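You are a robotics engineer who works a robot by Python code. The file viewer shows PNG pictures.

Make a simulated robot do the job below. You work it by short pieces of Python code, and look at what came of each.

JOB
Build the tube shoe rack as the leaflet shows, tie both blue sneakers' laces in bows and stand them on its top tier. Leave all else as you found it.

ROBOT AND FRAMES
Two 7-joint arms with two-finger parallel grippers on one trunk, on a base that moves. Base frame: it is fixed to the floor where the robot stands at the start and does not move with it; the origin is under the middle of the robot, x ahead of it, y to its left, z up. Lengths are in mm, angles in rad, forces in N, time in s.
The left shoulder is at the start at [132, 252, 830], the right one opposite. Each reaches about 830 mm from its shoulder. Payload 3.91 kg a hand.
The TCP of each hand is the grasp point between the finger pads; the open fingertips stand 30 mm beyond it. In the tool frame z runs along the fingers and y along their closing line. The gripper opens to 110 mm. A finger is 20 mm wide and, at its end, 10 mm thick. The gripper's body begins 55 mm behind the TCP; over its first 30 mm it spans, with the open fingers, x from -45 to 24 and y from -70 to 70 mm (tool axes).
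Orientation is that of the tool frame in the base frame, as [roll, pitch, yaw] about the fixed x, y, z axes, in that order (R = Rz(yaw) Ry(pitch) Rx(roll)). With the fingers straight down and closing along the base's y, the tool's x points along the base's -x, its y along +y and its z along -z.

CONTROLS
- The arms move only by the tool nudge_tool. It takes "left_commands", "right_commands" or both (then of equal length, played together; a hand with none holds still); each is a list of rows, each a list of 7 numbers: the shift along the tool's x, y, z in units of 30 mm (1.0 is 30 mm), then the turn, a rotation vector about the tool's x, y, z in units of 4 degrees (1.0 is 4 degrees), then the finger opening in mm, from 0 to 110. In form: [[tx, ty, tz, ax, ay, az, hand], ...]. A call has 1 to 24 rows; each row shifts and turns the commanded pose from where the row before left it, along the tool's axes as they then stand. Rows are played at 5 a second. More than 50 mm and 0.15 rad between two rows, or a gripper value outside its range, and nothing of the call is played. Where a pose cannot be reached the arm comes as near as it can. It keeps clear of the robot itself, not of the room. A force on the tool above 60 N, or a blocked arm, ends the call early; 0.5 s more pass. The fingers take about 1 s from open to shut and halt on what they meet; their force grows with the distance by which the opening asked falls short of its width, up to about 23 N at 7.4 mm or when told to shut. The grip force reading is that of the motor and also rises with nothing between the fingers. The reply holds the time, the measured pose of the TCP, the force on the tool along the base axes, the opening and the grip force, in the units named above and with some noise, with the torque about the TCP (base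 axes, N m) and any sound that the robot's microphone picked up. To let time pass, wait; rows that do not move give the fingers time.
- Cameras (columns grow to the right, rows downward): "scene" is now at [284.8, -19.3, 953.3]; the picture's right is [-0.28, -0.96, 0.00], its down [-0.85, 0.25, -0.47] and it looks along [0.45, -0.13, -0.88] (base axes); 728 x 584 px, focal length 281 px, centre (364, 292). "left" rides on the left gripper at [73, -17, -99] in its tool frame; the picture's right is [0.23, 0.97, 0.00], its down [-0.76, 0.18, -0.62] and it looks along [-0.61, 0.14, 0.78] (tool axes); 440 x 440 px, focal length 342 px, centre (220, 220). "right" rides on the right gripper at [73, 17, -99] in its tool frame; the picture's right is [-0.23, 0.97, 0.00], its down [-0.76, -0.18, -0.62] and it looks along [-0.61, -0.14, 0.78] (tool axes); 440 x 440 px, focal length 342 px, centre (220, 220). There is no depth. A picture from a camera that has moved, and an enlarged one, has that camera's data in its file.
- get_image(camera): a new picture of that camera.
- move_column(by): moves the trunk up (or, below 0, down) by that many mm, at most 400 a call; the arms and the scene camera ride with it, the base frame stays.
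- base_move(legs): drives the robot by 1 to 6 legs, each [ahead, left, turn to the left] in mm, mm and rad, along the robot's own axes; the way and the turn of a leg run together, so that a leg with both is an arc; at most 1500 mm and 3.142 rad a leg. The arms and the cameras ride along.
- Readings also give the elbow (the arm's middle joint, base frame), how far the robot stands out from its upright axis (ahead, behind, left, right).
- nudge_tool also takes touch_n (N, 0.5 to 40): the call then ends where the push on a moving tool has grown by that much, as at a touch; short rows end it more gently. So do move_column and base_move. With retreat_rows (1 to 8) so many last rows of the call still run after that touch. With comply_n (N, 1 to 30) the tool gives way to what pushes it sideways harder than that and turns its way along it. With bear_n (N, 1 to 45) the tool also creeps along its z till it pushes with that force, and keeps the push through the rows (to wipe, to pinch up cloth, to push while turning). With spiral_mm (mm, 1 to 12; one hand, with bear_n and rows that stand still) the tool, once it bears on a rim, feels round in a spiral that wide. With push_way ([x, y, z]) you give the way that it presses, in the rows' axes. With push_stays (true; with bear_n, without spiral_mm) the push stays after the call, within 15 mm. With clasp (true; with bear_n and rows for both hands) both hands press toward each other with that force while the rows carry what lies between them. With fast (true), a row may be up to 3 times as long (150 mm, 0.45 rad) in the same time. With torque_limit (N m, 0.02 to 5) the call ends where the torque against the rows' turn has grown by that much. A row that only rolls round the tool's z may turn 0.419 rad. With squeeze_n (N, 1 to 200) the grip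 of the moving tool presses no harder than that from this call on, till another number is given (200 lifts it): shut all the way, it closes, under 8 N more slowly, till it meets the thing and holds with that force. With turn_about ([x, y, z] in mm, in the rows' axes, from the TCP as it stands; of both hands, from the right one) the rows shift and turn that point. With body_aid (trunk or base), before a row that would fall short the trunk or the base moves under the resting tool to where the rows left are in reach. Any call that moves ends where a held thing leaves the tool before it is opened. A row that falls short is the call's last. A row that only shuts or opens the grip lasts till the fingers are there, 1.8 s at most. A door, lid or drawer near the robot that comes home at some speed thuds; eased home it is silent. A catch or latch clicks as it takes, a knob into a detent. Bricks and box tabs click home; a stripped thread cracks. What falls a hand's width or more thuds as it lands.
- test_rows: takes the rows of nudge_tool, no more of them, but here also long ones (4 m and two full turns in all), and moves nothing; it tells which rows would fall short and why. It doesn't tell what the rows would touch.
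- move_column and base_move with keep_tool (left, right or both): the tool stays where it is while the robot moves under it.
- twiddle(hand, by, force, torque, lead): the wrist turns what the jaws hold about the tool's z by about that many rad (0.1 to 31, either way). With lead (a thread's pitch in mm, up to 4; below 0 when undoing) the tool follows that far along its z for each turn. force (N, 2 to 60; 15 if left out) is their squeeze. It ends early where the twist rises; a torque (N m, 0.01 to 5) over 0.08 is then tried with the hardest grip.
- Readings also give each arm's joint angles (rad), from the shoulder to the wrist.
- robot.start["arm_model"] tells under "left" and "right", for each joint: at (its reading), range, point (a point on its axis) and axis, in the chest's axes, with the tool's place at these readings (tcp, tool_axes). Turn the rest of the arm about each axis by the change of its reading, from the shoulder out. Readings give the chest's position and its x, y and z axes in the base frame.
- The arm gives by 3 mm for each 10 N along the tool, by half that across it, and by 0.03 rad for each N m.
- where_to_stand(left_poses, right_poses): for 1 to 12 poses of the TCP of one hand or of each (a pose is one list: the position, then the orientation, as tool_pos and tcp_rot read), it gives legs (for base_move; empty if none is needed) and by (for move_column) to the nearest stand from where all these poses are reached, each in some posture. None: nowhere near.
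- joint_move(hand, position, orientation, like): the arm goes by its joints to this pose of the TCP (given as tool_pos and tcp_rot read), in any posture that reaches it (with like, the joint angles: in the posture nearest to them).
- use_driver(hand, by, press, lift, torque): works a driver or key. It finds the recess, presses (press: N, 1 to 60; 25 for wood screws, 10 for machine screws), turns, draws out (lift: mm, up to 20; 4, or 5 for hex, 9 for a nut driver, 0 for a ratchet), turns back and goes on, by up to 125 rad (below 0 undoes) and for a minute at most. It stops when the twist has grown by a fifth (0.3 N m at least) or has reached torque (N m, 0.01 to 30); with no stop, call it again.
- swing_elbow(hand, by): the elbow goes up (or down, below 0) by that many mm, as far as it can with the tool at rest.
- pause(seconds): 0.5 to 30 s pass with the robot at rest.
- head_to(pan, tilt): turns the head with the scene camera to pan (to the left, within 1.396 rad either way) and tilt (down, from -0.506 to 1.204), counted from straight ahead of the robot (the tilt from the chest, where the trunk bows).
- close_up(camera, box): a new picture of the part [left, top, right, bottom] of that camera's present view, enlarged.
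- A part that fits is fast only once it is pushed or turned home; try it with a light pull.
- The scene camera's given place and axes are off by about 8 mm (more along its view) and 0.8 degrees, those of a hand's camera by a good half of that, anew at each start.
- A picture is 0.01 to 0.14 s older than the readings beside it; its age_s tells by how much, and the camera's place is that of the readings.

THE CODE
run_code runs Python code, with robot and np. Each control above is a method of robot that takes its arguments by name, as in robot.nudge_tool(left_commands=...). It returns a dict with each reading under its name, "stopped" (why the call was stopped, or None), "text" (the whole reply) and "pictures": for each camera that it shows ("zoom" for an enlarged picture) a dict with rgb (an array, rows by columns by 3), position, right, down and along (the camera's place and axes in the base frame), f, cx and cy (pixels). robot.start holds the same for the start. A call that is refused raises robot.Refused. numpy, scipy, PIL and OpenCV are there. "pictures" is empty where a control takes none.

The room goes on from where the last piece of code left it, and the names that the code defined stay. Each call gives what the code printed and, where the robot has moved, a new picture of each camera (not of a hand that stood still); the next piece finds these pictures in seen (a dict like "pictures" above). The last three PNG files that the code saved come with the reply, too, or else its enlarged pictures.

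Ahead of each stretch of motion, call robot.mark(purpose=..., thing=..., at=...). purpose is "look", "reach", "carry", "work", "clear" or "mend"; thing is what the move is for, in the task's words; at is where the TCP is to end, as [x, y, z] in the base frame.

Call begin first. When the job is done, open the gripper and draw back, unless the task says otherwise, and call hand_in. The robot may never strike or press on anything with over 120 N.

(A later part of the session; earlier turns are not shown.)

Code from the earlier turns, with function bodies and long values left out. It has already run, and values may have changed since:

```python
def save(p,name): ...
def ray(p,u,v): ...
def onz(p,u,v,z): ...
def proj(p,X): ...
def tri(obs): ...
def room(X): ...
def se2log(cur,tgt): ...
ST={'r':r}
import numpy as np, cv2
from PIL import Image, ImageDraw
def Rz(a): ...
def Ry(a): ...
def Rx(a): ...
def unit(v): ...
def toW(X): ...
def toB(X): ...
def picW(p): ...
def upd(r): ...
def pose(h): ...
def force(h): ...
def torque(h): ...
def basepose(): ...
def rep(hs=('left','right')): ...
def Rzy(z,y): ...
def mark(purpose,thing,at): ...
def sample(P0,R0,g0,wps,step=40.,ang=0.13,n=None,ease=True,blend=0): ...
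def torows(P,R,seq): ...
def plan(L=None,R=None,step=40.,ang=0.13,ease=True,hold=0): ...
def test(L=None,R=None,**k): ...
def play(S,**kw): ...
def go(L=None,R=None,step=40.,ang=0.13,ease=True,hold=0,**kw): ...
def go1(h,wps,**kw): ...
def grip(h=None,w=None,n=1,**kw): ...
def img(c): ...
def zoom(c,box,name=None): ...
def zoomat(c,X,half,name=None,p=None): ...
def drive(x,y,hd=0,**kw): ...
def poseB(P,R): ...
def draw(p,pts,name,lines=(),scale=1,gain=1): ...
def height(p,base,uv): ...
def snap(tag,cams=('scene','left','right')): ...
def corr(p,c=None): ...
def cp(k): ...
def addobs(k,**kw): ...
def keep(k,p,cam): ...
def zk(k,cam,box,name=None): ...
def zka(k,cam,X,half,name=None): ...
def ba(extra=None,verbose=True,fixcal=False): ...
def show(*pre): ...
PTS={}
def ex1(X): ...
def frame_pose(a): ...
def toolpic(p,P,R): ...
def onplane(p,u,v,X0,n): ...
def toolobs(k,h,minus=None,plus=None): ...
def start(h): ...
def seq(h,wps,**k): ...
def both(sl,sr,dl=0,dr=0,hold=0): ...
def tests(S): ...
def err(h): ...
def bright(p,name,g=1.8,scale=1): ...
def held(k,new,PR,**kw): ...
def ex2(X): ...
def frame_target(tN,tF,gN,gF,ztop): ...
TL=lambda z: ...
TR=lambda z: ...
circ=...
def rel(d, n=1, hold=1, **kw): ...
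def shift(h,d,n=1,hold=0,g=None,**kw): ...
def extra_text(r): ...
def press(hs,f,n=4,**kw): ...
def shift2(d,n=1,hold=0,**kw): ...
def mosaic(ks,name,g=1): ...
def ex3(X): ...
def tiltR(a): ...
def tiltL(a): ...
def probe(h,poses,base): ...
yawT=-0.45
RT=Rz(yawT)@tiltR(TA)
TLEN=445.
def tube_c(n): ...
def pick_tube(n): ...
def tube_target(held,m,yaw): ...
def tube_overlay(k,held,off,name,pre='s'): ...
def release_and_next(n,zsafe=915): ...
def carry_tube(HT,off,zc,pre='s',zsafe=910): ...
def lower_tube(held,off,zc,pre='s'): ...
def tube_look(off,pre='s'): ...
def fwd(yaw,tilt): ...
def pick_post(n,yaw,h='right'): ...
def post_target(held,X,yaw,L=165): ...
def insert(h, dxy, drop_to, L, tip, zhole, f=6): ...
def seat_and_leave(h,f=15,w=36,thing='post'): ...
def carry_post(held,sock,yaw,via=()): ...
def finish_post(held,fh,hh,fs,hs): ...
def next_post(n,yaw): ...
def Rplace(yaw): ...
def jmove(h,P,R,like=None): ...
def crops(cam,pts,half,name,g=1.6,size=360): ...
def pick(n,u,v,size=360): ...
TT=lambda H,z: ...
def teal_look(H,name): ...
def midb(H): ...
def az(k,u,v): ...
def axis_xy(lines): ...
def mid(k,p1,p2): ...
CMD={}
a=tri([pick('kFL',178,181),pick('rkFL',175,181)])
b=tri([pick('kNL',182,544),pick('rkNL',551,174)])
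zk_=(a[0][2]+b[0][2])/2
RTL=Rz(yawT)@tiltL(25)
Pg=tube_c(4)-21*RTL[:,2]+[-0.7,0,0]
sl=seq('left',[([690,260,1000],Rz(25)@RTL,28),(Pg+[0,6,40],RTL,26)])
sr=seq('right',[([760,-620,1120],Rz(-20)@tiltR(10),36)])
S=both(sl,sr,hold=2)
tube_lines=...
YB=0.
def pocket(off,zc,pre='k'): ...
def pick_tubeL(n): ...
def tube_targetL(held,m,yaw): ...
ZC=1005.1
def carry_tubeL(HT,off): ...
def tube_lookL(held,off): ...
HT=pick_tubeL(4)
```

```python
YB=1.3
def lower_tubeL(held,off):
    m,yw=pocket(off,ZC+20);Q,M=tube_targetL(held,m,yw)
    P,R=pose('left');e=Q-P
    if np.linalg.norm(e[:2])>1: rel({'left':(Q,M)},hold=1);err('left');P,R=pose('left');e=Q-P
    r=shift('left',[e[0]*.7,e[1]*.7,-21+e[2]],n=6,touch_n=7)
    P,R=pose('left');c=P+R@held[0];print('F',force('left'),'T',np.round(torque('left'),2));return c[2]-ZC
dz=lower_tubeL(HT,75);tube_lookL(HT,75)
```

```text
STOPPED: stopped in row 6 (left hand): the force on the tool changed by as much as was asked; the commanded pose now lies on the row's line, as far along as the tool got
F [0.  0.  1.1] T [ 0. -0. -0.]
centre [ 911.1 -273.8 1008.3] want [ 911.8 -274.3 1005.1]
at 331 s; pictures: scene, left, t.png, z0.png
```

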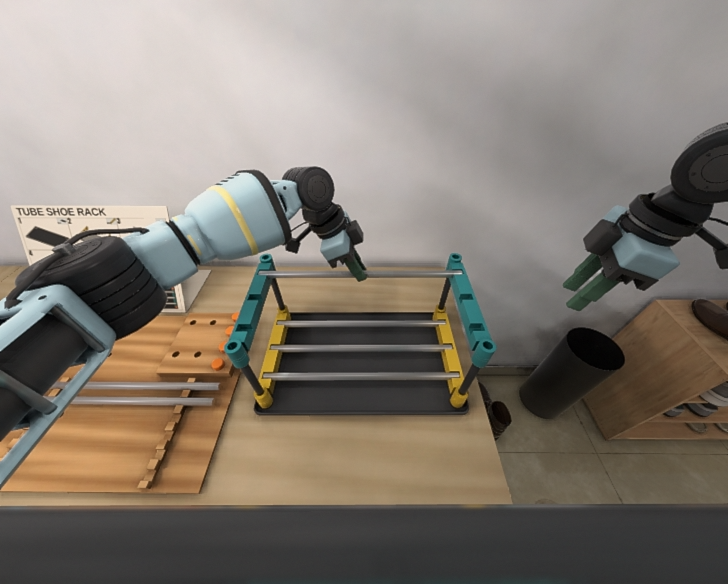

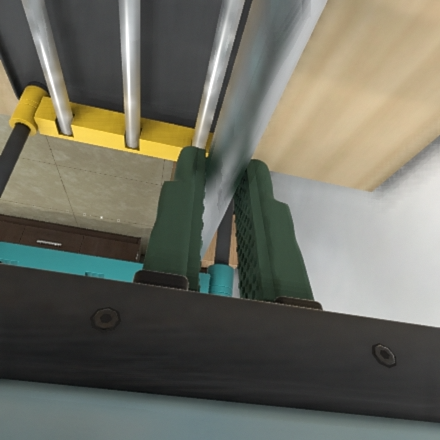

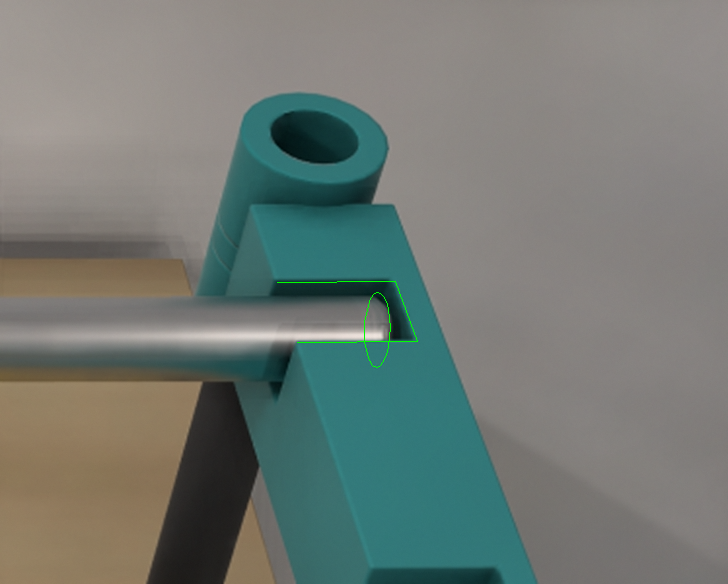

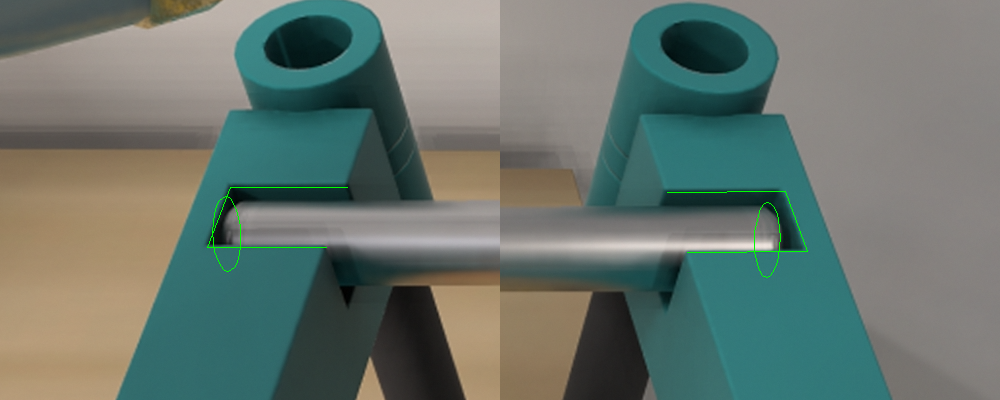

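```python
def release_and_nextL(n):
    mark('clear','tube',pose('left')[0]+[0,10,50])
    grip('left',28);CMD['left']=None
    P,R=pose('left');Pg=tube_c(n)-21*RTL[:,2]+[-0.2,0,0]
    S=plan(L=[(P+[0,10,50],R,28),([(P[0]+Pg[0])/2,30,1085],RTL,26),([Pg[0]+5,240,960],RTL,26),(Pg+[0,6,35],RTL,26)],hold=1)
    mark('reach','tube',Pg)
    if not tests(S): return False
    play(S);return True
if release_and_nextL(5):
    HT=pick_tubeL(5)
    if HT is not None and carry_tubeL(HT,0):
        dz=lower_tubeL(HT,0);tube_lookL(HT,0)
        crops('scene',{'U6':PTS['U6']},25,'z1.png',g=1)
```

```text
every row is in reach
left P [714.3 282.3 825. ] z [-0.002, -0.424, -0.906] y [1.0, -0.003, -0.001] F [ 2.3 -0.3  0.4] T [0.03, -0.03, 0.0] w 15.0 gf 23.1 q [1.02, 1.19, -1.36, 0.99, 2.08, -1.19, -2.03]
t 338.3 stopped None []
[ 0.6  0.  20.4]
every row is in reach
STOPPED: stopped in row 5 (left hand): the held thing left the tool; the commanded pose is now the measured one
left err [-119.3  545.4 -107.8] mrad [ 3.   0.5 -6.3]
Traceback (most recent call last):
  File "code89", line 12, in <module>
    dz=lower_tubeL(HT,0);tube_lookL(HT,0)
  File "code88", line 5, in lower_tubeL
    if np.linalg.norm(e[:2])>1: rel({'left':(Q,M)},hold=1);err('left');P,R=pose('left');e=Q-P
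                                ~~~^^^^^^^^^^^^^^^^^^^^^^^
Refused: row 1 steps farther than a row can; nothing moved
at 340 s; pictures: scene, left
```

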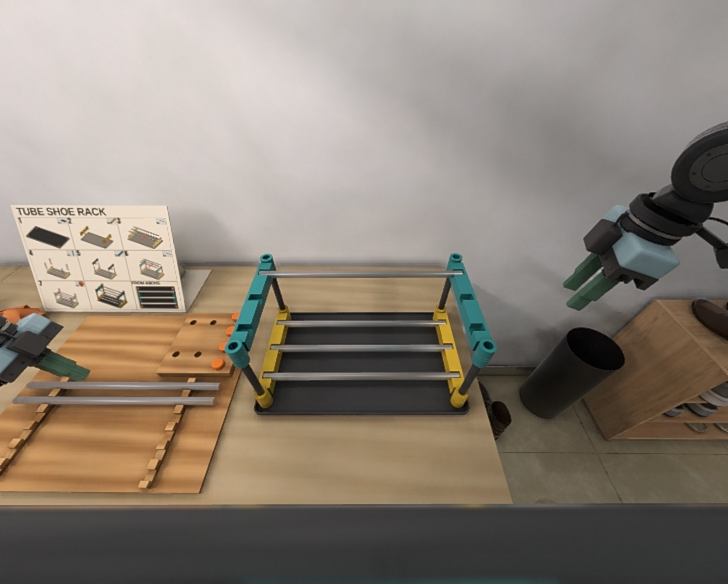

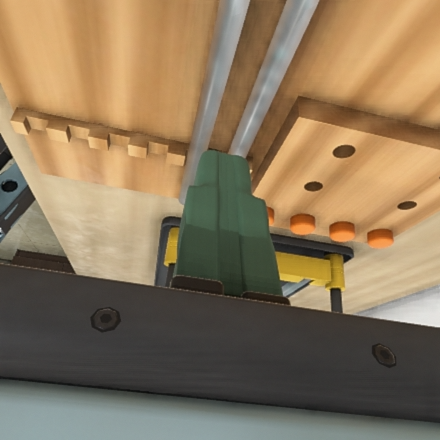

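```python
print(ST['all']['text'][-700:]);rep('left');snap('A')
tube_lines('Al','z0.png',(5,6))
crops('scene',{f'U{i}':PTS[f'U{i}'] for i in(5,6)},25,'z1.png',g=1)
zk('As1','scene',[0,360,240,440],'z2.png');
```

```text
, 1.653]
right_force: [-0.1, -1.8, -0.7]
right_torque: [0.02, 0.0, -0.02]
right_grip_width: 34.7
right_gripper_force: 0.1
right_joint angles: [1.513, 1.159, -1.101, 1.918, 1.648, -1.684, -0.469]
right_elbow: [-693.5, -1612.1, 1226.0]
left joints allow a turn about the tool's z of: [1.047, -4.712]
trunk travel left (down, up): [-502.0, 12.0]
robot x, y, heading: [-312.7, -2031.9, -2.711]
stands out: [479.0, 280.0, 704.0, 621.0]
chest position: [-304.8, -2035.7, 1253.0]
chest axes: [[-0.8932, -0.4133, -0.1773], [0.42, -0.9075, -0.0004], [-0.1608, -0.0748, 0.9842]]
head pan, tilt: [0.0, 0.799]
stopped in row 5 (left hand): the held thing left the tool; the commanded pose is now the measured one
left P [717.5 278.7 937. ] z [-0.002, -0.421, -0.907] y [1.0, -0.004, -0.001] F [0.6 0.9 0.5] T [-0.01, -0.03, 0.0] w 0.1 gf 17.4 q [1.14, 1.37, -1.26, 1.26, 1.99, -1.35, -1.82]
t 339.7 stopped stopped in row 5 (left hand): the held thing left the tool; the commanded pose is now the measured one []
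at 340 s; pictures: z0.png, z1.png, z2.png
```

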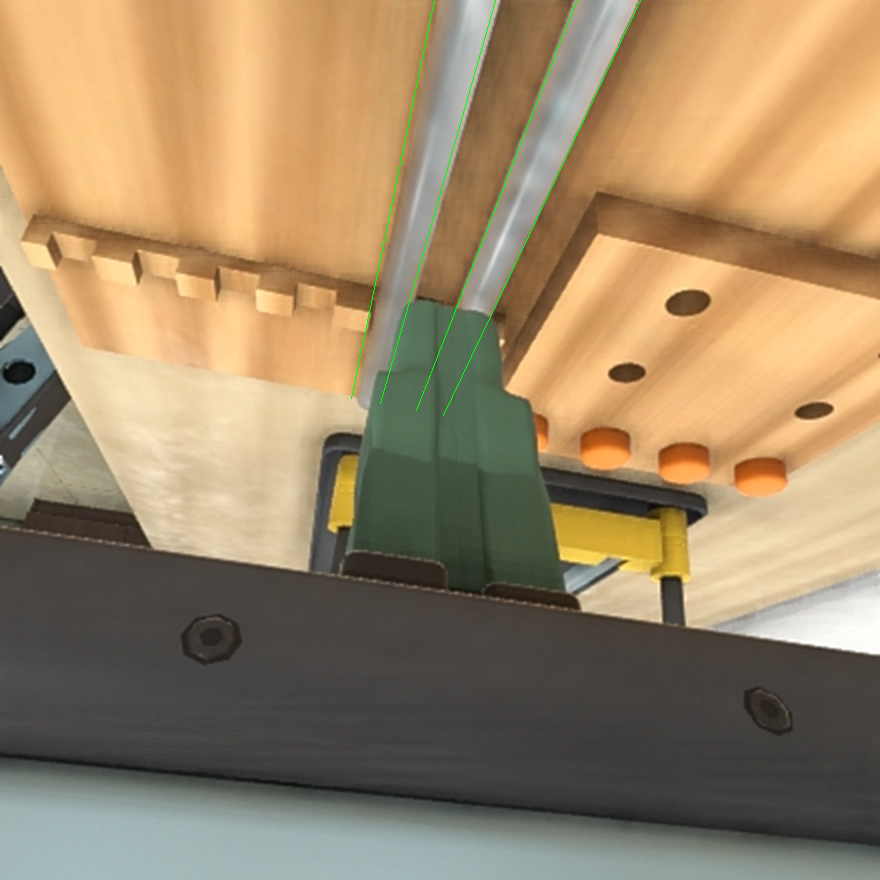

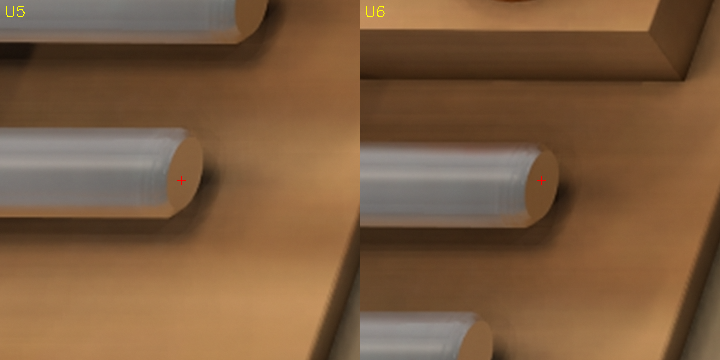

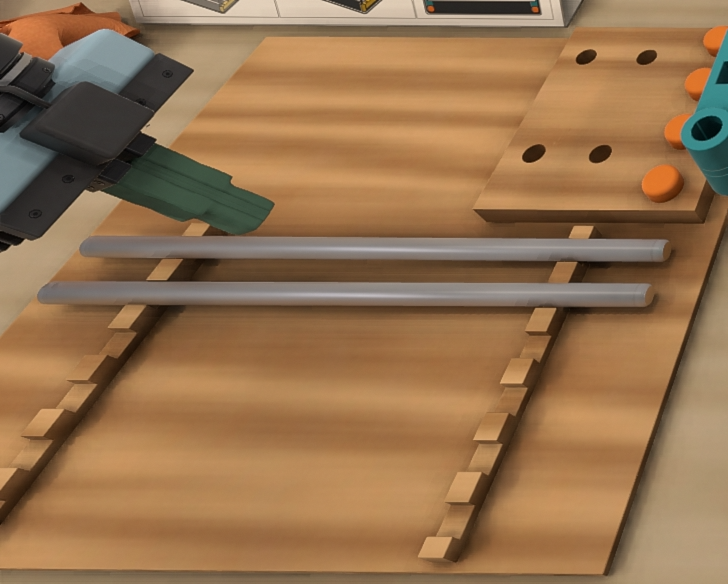

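```python
PTS['U5']=onz(*pick('U5',185,174),806.3)+[.5,0,0];PTS['U6']=onz(*pick('U6',542,186),806.3)+[.5,0,0];print(PTS['U5'],PTS['U6'])
def pick_tubeL(n):
    tc=tube_c(n);Pg=tc-20.5*RTL[:,2]
    CMD['left']=None
    r=go(L=[(Pg+[0,0,5],RTL,26),(Pg-[0,0,9],RTL,26)],step=12,touch_n=4)
    P,R=pose('left');print('touch at',P-Pg)
    shift('left',[Pg[0]-P[0],0,1.0 if r['stopped'] else 0],hold=1)
    grip('left',0);rep('left');P,R=pose('left')
    t=R.T@(tc-P);t[1]=0;ax=R.T@Rz(yawT)@np.array([0,1.,0]);ax[1]=0;print(t)
    r=shift('left',[0,0,18],n=3)
    if r['stopped']: return None
    return t,unit(ax)
def carry_tubeL(HT,off):
    m,yw=pocket(off,ZC+22);Q,M=tube_targetL(HT,m,yw);P,R=pose('left');CMD['left']=None
    S=plan(L=[(P+[0,5,40],R,0),([P[0]+15,270,1020],R,0),([P[0]+30,200,1080],R,0),(Q+[-15,60,38],M,0),(Q+[0,0,18],M,0),(Q,M,0)],hold=2)
    if not tests(S): return False
    mark('carry','tube',Q-[0,0,21]);r=play(S);err('left');return not r['stopped']
Pg=tube_c(5)-21*RTL[:,2]
mark('mend','fifth tube',Pg);CMD['left']=None
go(L=[(Pg+[0,3,70],RTL,26),(Pg+[0,0,30],RTL,26)],hold=1)
HT=pick_tubeL(5)
if HT is not None and carry_tubeL(HT,0): tube_lookL(HT,0)
```

```text
[712.7  51.4 806.3] [747.1  50.9 806.3]
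STOPPED: stopped in row 5 (left hand): the force on the tool changed by as much as was asked; the commanded pose now lies on the row's line, as far along as the tool got
touch at [-1.5 -0.4 -6.2]
left P [715.4 282.6 819.6] z [-0.005, -0.421, -0.907] y [1.0, -0.011, -0.001] F [-0.3 -0.5 -0.7] T [0.0, 0.0, -0.01] w 15.0 gf 23.3 q [0.96, 1.17, -1.26, 0.96, 2.02, -1.21, -2.03]
t 344.1 stopped None []
[-2.3  0.  15.7]
every row is in reach
left err [ 4.5 -0.1 -2.8] mrad [-3.   1.4  3.3]
centre [ 841.3 -274.9 1024.3] want [ 836.8 -274.8 1005.1]
at 350 s; pictures: scene, left, t.png, z0.png
```

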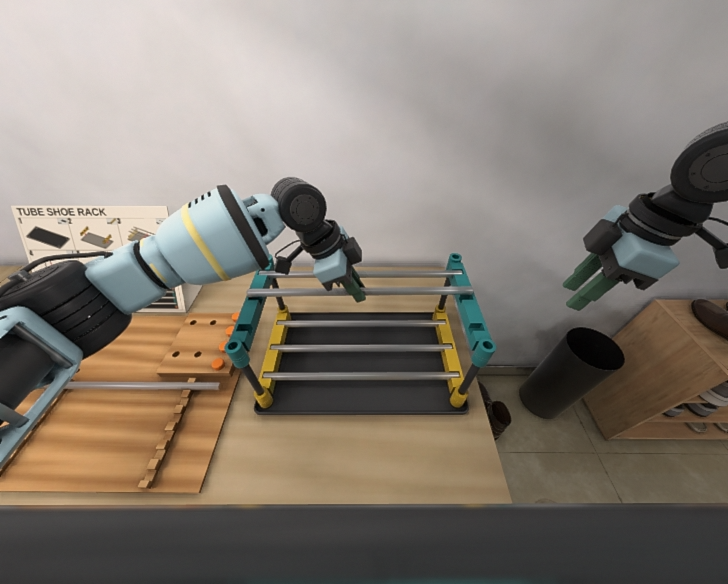

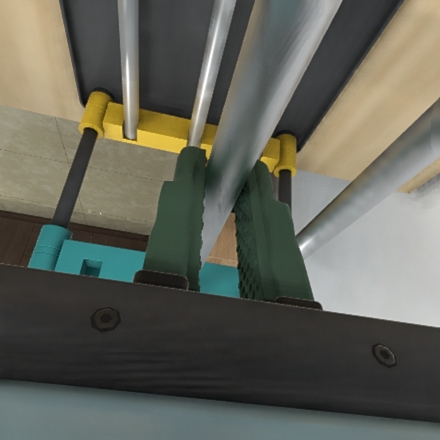

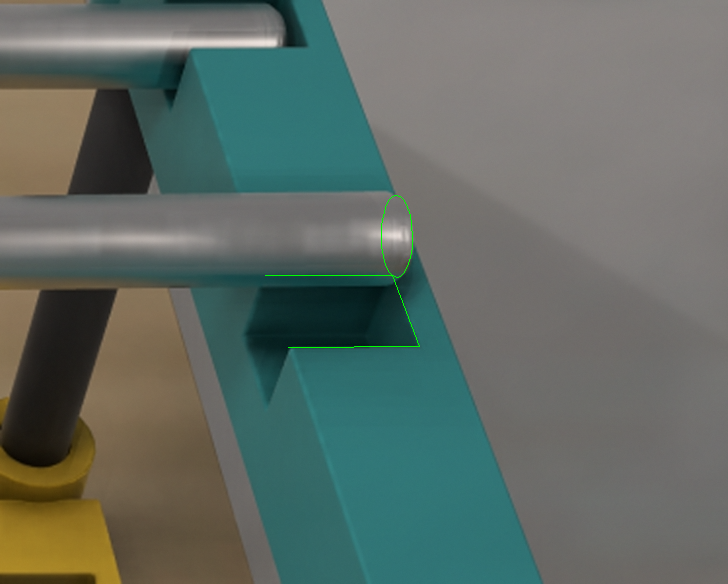

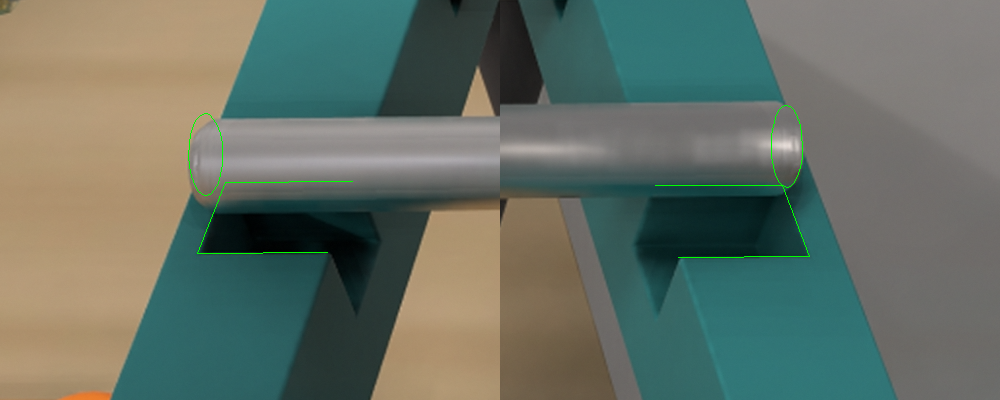

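```python
YB=0.2
dz=lower_tubeL(HT,0);tube_lookL(HT,0);save(np.array(Image.open('z0.png')),'z1.png')
if dz<5 and release_and_nextL(6):
    HT=pick_tubeL(6)
    if HT is not None and carry_tubeL(HT,-75): tube_lookL(HT,-75)
```

```text
left err [-0.8 -0.1  1.3] mrad [ 3.  -4.2 -0.1]
F [-0.9  0.3  6.3] T [ 0. -0. -0.]
centre [ 836.  -275.3 1007.2] want [ 836.8 -275.9 1005.1]
every row is in reach
STOPPED: stopped in row 5 (left hand): the force on the tool changed by as much as was asked; the commanded pose now lies on the row's line, as far along as the tool got
touch at [ 0.7  3.2 -6.4]
left P [748.6 285.4 819.9] z [-0.005, -0.418, -0.909] y [1.0, -0.009, -0.001] F [ 0.5  0.3 -0.1] T [0.01, 0.0, -0.03] w 15.1 gf 23.2 q [1.01, 1.03, -1.18, 0.74, 1.94, -1.32, -2.08]
t 361.3 stopped None []
[-5.2  0.  17.3]
every row is in reach
left err [ 1.8 -1.3 -0.1] mrad [1.  0.5 0.7]
centre [ 763.6 -277.6 1027. ] want [ 761.8 -276.3 1005.1]
at 367 s; pictures: scene, left, z1.png, t.png, z0.png
```

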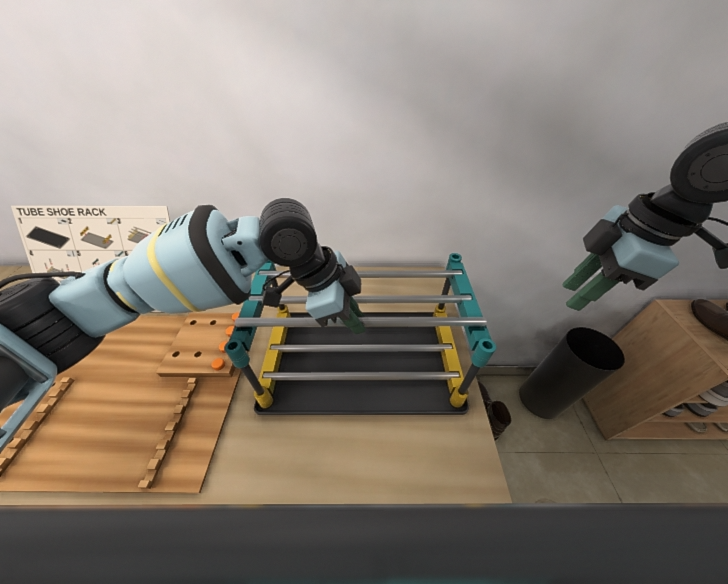

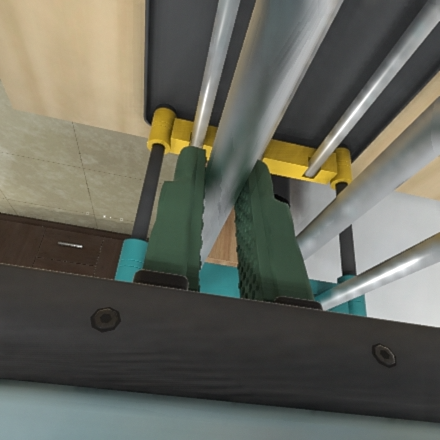

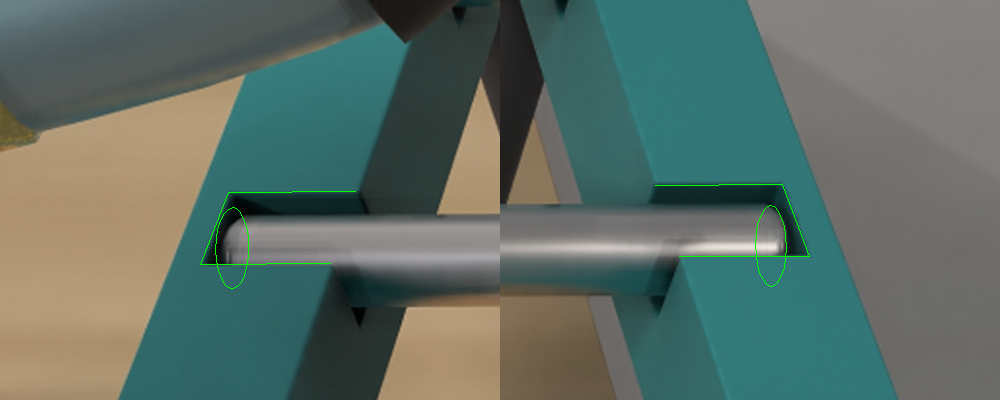

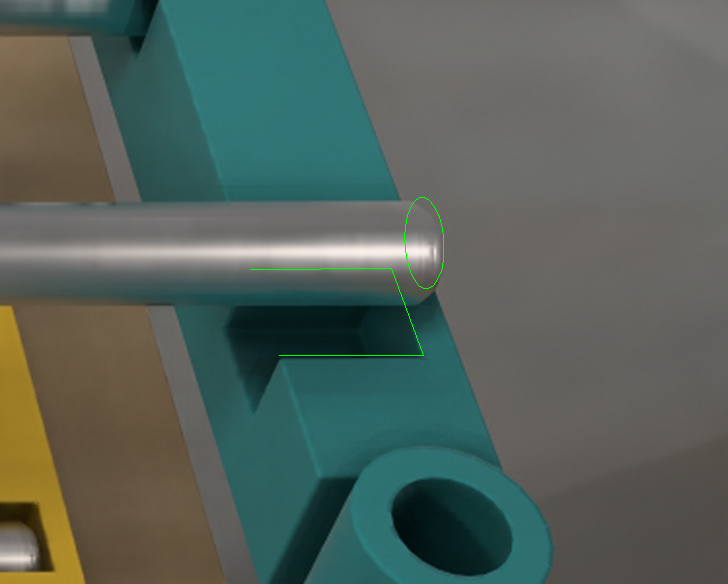

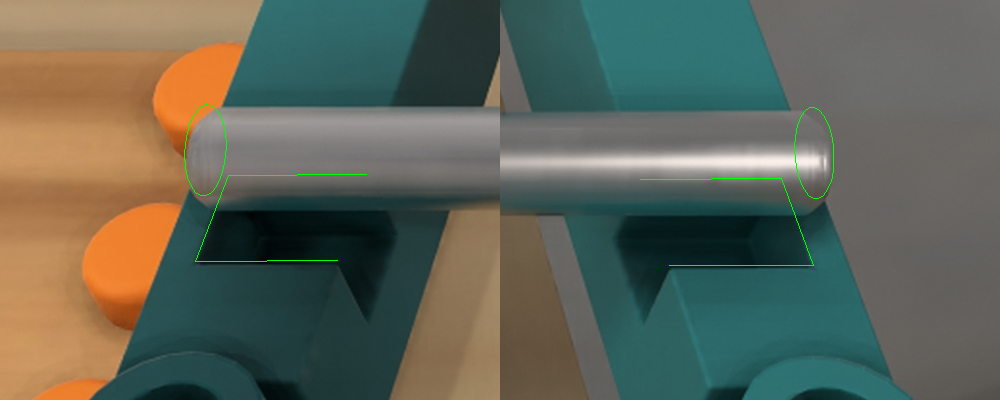

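```python
dz=lower_tubeL(HT,-75);tube_lookL(HT,-75);save(np.array(Image.open('z0.png')),'z1.png')
CT=12
def cap_pre(n,yaw): return PTS[n]+[0,0,-6]-fwd(yaw,CT)[:,2]*24.5
if dz<5:
    mark('clear','tube',pose('left')[0]+[0,10,50])
    grip('left',28);CMD['left']=None;P,R=pose('left');RC=fwd(0,CT);Pg=cap_pre('C4',0)
    S=plan(L=[(P+[0,10,50],R,28),([820,40,1085],fwd(-35,CT),42),([910,80,980],RC,42),(Pg+[0,0,40],RC,42)],hold=2)
    if tests({'left':S['left']+[(Pg,RC,42)]}):
        mark('reach','cap',Pg);play(S);rep('left');err('left')
        zk('cl1','left',[130,20,370,260]);draw(cp('cl1'),[PTS[f'C{i}'] for i in(1,2,3,4)],'z0.png',lines=[circ(PTS[f'C{i}'],13.5) for i in(1,2,3,4)],scale=2)
```

```text
left err [-2.6  2.9  1.9] mrad [1.  0.5 0.7]
STOPPED: stopped in row 6 (left hand): the force on the tool changed by as much as was asked; the commanded pose now lies on the row's line, as far along as the tool got
F [-0.1  0.4  0.7] T [ 0. -0. -0.]
centre [ 761.2 -277.1 1006.5] want [ 761.8 -276.3 1005.1]
every row is in reach
left P [936.5  67.1 880.9] z [0.208, -0.0, -0.978] y [-0.001, 1.0, -0.001] F [0.5 0.6 0. ] T [0.01, 0.0, 0.0] w 42.0 gf 0.1 q [1.29, 0.65, -1.3, 1.03, 1.19, -1.18, 0.39]
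t 374.7 stopped None []
left err [-1.  -0.1 -0.2] mrad [-0.6 -0.6  0.8]
at 375 s; pictures: scene, left, t.png, z1.png, z0.png
```

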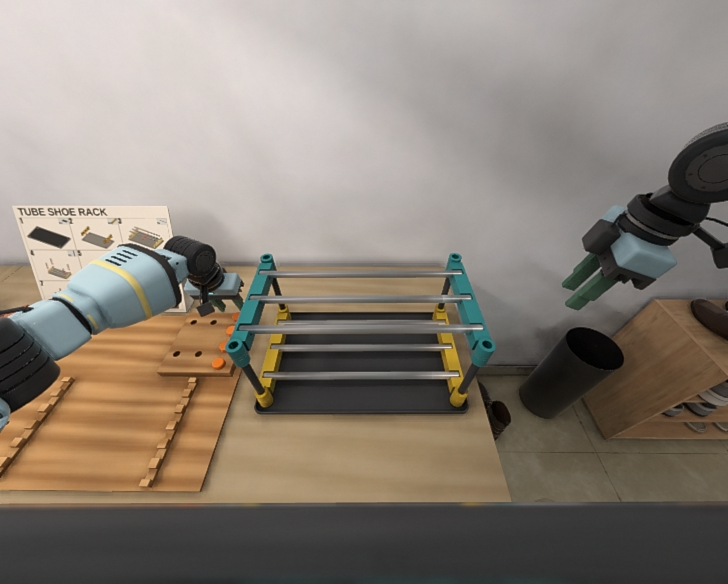

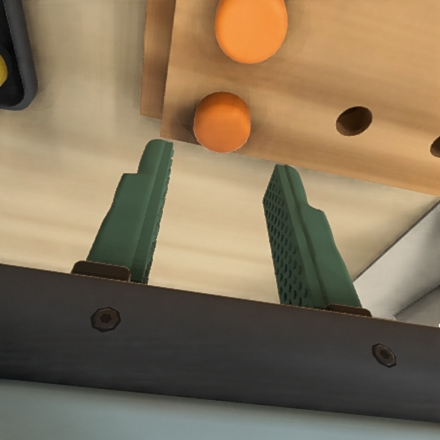

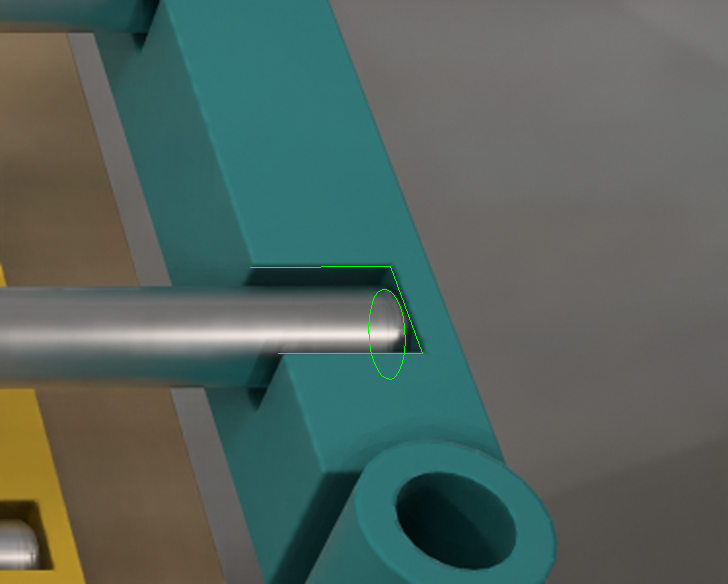

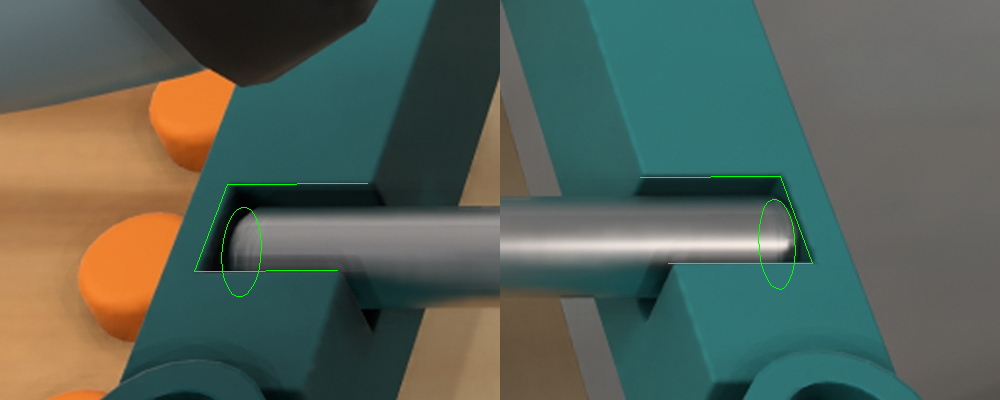

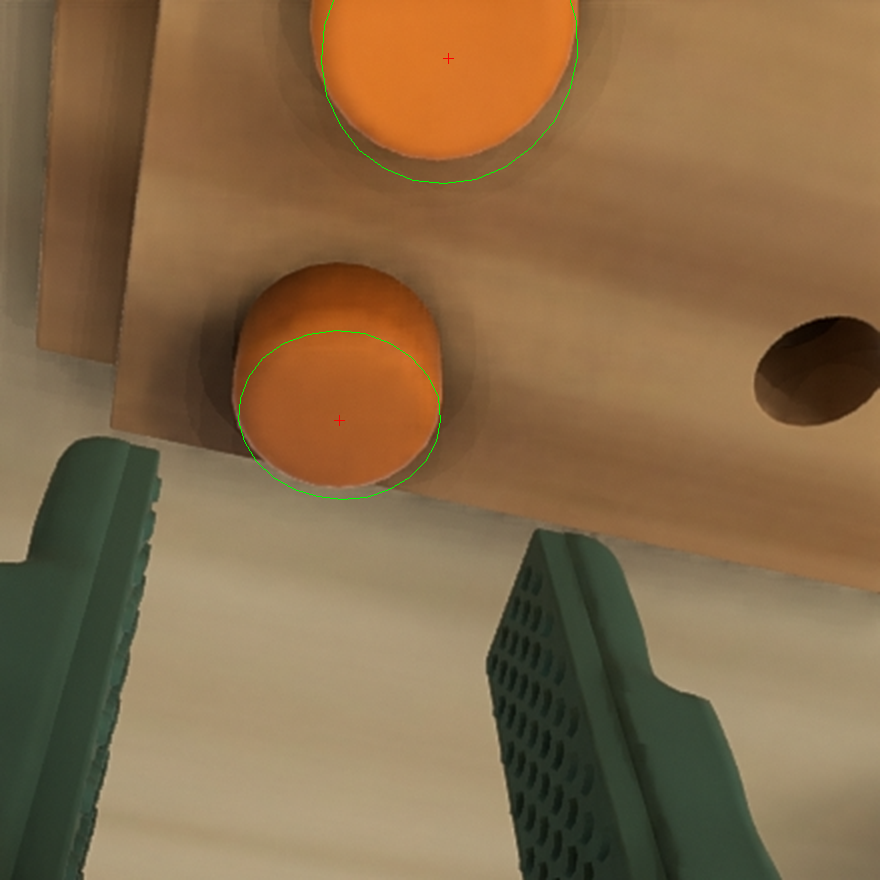

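```python
def pick_cap(n,yaw=0,h='left'):
    RC=fwd(yaw,CT);Pg=cap_pre(n,yaw)+[-0.7,0,0];CMD[h]=None
    r=go1(h,[(Pg+[0,0,6],RC,42),(Pg-[0,0,8],RC,42)],step=12,touch_n=4)
    P,R=pose(h);print('touch at',P-Pg)
    shift(h,[(Pg[0]-P[0])*.8,(Pg[1]-P[1])*.8,0.8 if r['stopped'] else 0],hold=1)
    grip(h,0);rep(h);P,R=pose(h)
    t=R.T@(PTS[n]+[-0.7,0,0]-P);t[1]=0;ax=R.T@np.array([0,0,-1.]);ax[1]=0;print(t)
    r=shift(h,[0,0,22],n=3)
    if r['stopped']: return None
    return t,unit(ax)
def cap_look(held,sock,h='left'):
    P,R=pose(h);t,ax=held;a=P+R@t;b=PTS[sock];print('model top-hole',a-b)
    zk('nl1',h,[150,70,310,230]);zka('ns1','scene',b+[0,0,15],25)
    L=[circ(a-[0,0,2],14),circ(a-[0,0,11],14),circ(b,8.3),circ(b,14)]
    draw(cp('ns1'),[],'z0.png',lines=L);draw(cp('nl1'),[],'z1.png',lines=L,scale=2)
def carry_cap(held,sock,yaw,h='left',up=42):
    Q,M=post_target(held,PTS[sock]+[0,0,up],yaw,L=0);P,R=pose(h);CMD[h]=None
    S=plan(L=[([P[0]-8,P[1]+5,1020],R,0),([(P[0]*2+Q[0])/3,20,1100],R,0),(Q+[0,10,22],M,0),(Q,M,0)],hold=2)
    if not tests(S): return False
    mark('carry','cap',Q-[0,0,30]);r=play(S);err(h)
    if r['stopped']: return False
    cap_look(held,sock);return True
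HC=pick_cap('C4')
if HC is not None: carry_cap(HC,'kFL',0)
```

```text
STOPPED: stopped in row 5 (left hand): the force on the tool changed by as much as was asked; the commanded pose now lies on the row's line, as far along as the tool got
touch at [-0.9 -1.8  0.9]
left P [937.   66.8 841.4] z [0.208, -0.002, -0.978] y [0.001, 1.0, -0.002] F [ 1.1 -2.2 -0.5] T [-0.03, 0.03, 0.01] w 25.7 gf 23.2 q [1.24, 0.59, -1.3, 0.92, 1.18, -1.11, 0.34]
t 379.0 stopped None []
[-1.   0.  18.9]
every row is in reach
left err [-1.1 -1.5  1. ] mrad [-5.5 -8.  -1.3]
model top-hole [-1.  -1.6 43.1]
at 383 s; pictures: scene, left, z0.png, z1.png
```

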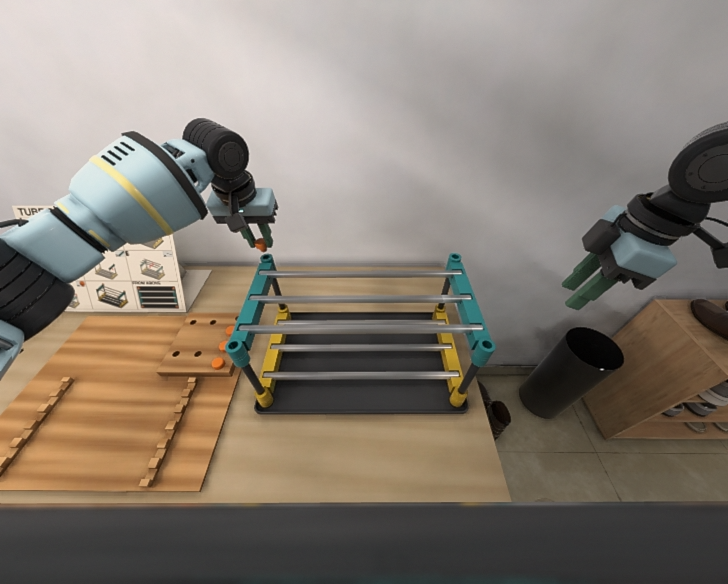

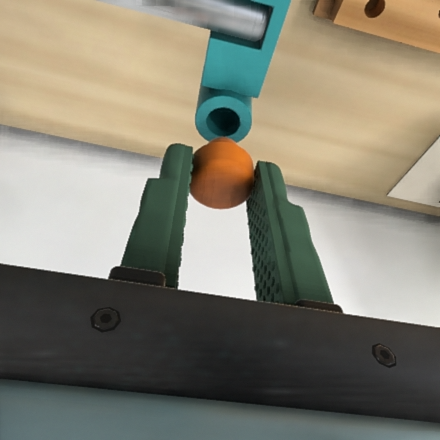

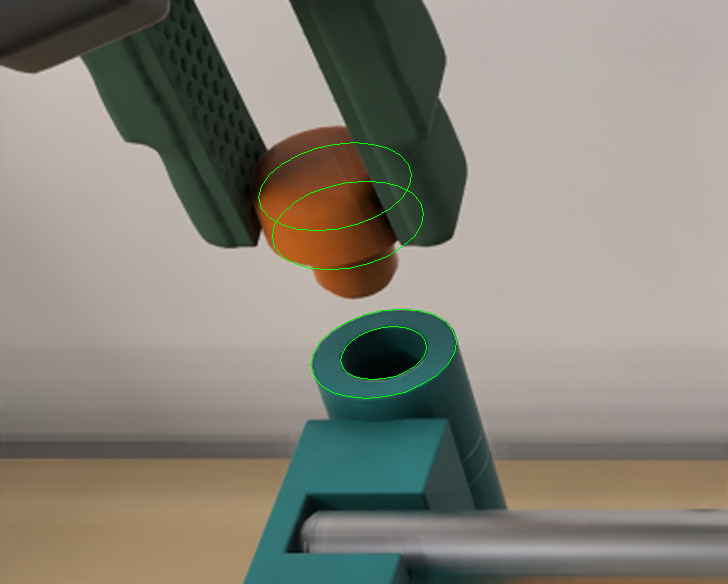

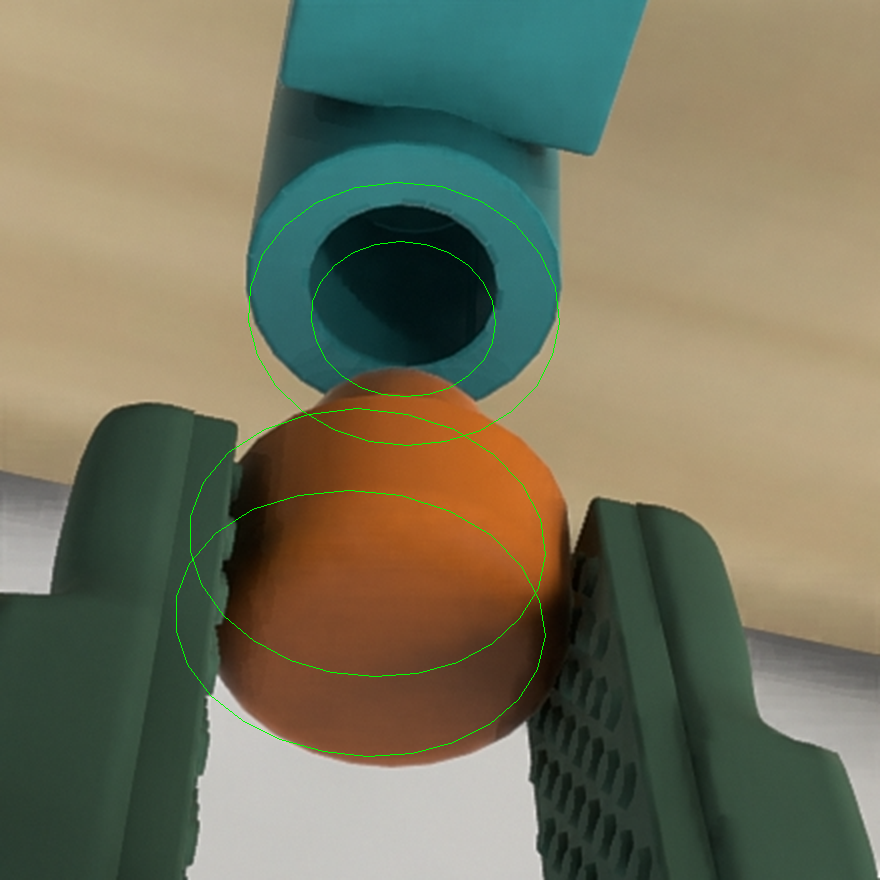

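```python
def capoff(stem_s,stem_h,hole_s,hole_h):
    a,e1=tri([(cp('ns1'),*stem_s),(cp('nl1'),stem_h[0]/2,stem_h[1]/2)]);b,e2=tri([(cp('ns1'),*hole_s),(cp('nl1'),hole_h[0]/2,hole_h[1]/2)])
    print('stem',a,e1,'hole',b,e2,a-b)
    return a,b
a,b=capoff((355.5,272),(405,445),(384,353),(403,285))
P,R=pose('left');print('model top',P+R@HC[0],'stem in tool',R.T@(a-P))
draw(cp('ns1'),[],'z0.png',lines=[circ(a,7.5),circ(a+[0,0,12],14),circ(b,8.3)]);draw(cp('nl1'),[],'z1.png',lines=[circ(a,7.5),circ(a+[0,0,12],14),circ(b,8.3)],scale=2)
q=toolpic(cp('nl1'),P,R);print([onplane(q,u/2,v/2,[10,0,0],[1,0,0]) for u,v in((237,424),(597,499))])
for k,z in (('scene',0),):
    print('by height', onz(cp('ns1'),355.5,272,1037)-onz(cp('ns1'),384,353,1018.6), onz(cp('nl1'),405/2,445/2,1037)-onz(cp('nl1'),403/2,285/2,1018.6))
```

```text
stem [ 951.7  -59.  1040.3] [0.8, 0.8] hole [ 948.8  -60.8 1022.9] [0.8, 0.8] [ 2.9  1.7 17.5]
model top [ 953.8  -60.4 1061.7] stem in tool [ 5.7  1.5 39.2]
[array([ 10. , -11.9,  29.5]), array([10. , 16.3, 29.7])]
by height [ 2.1  1.4 18.4] [ 2.6  1.7 18.4]
at 383 s; pictures: z0.png, z1.png
```

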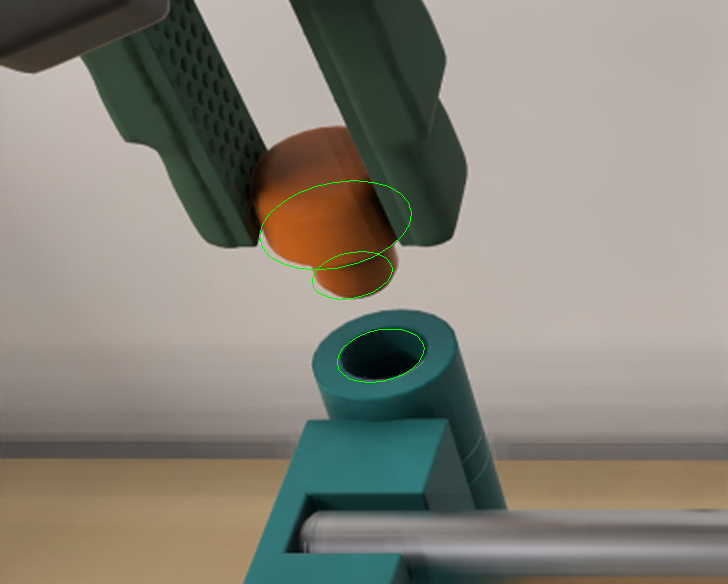

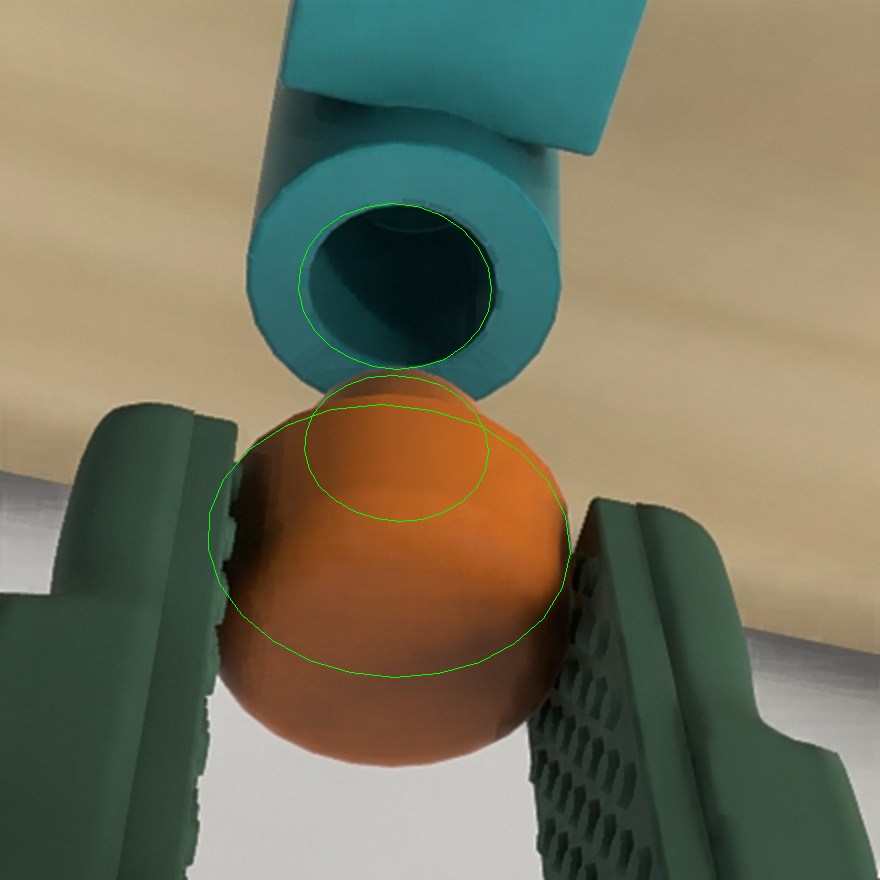

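```python
def put_cap(a,b,h='left'):
    P,R=pose(h);tip=R.T@(a-P);mark('work','cap into its socket',P-[0,0,30])
    X=insert(h,-(a-b)[:2]*.95,None,17,tip,b[2],f=6);print('depth',b[2]-X[2]);return b[2]-X[2]
d=put_cap(a,b)
zka('ns1','scene',PTS['kFL']+[0,0,15],25,'z0.png');
```

```text
left over [ 0.8 -1.5 -0.1]
left over [ 0.3 -1.3  0.6]
STOPPED: stopped in row 4 (left hand): the force on the tool changed by as much as was asked; the commanded pose now lies on the row's line, as far along as the tool got
tip [ 950.   -59.4 1010.7] aim [949.  -60.7] F [0.  0.  1.6]
depth 12.12859268069451
at 385 s; pictures: scene, left, z0.png
```

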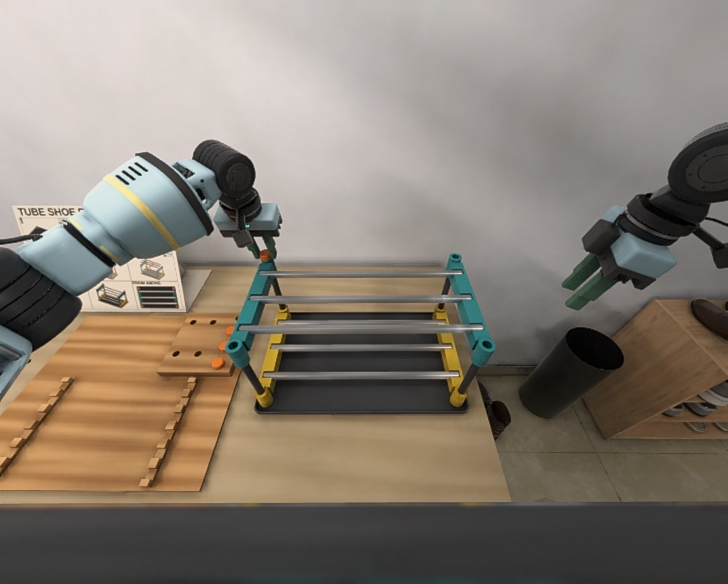

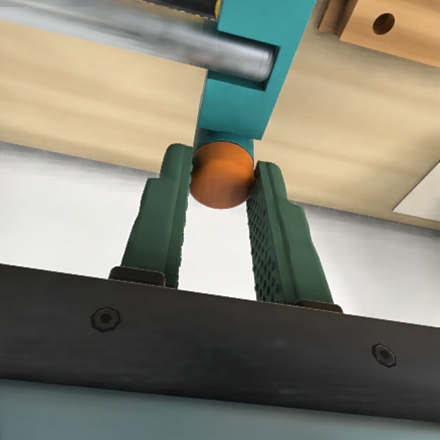

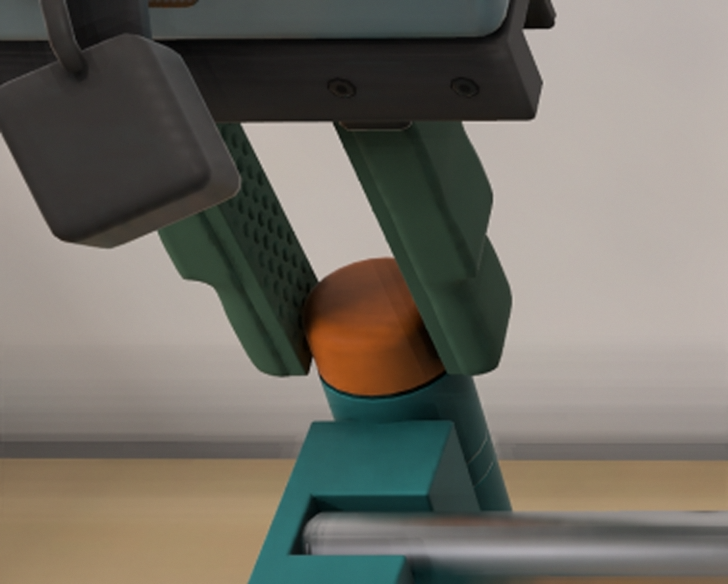

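```python
def next_cap(n,yaw=0):
    seat_and_leave('left',f=13,w=42,thing='cap');P,R=pose('left');RC=fwd(yaw,CT);Pg=cap_pre(n,yaw)
    S=plan(L=[(P+[-4,0,35],R,42),([(P[0]+Pg[0]*2)/3,60,1085],RC,42),([Pg[0]-5,75,1000],RC,42),(Pg+[0,0,30],RC,42)],hold=1)
    if not tests({'left':S['left']+[(Pg,RC,42)]}): return False
    mark('reach','cap',Pg);r=play(S);return not r['stopped']
if next_cap('C3'):
    HC=pick_cap('C3')
    if HC is not None: carry_cap(HC,'kNL',0)
```

```text
pressed [-1.5 -0.9 -1. ] [0.2 0.6 9. ]
  > heard: snap
every row is in reach
STOPPED: stopped in row 5 (left hand): the force on the tool changed by as much as was asked; the commanded pose now lies on the row's line, as far along as the tool got
touch at [ 0.1 -1.5  1. ]
left P [890.1  67.6 842.3] z [0.207, 0.001, -0.978] y [0.002, 1.0, 0.002] F [0.1 0.  0. ] T [-0.02, -0.0, 0.02] w 25.4 gf 23.2 q [1.15, 0.74, -1.26, 1.23, 1.1, -1.15, 0.5]
t 393.7 stopped None []
[-0.5  0.  20.5]
every row is in reach
left err [-1.4 -1.1 -2.4] mrad [-3.5  2.   0.2]
model top-hole [-1.5 -1.1 39.6]
at 398 s; pictures: scene, left, z0.png, z1.png
```

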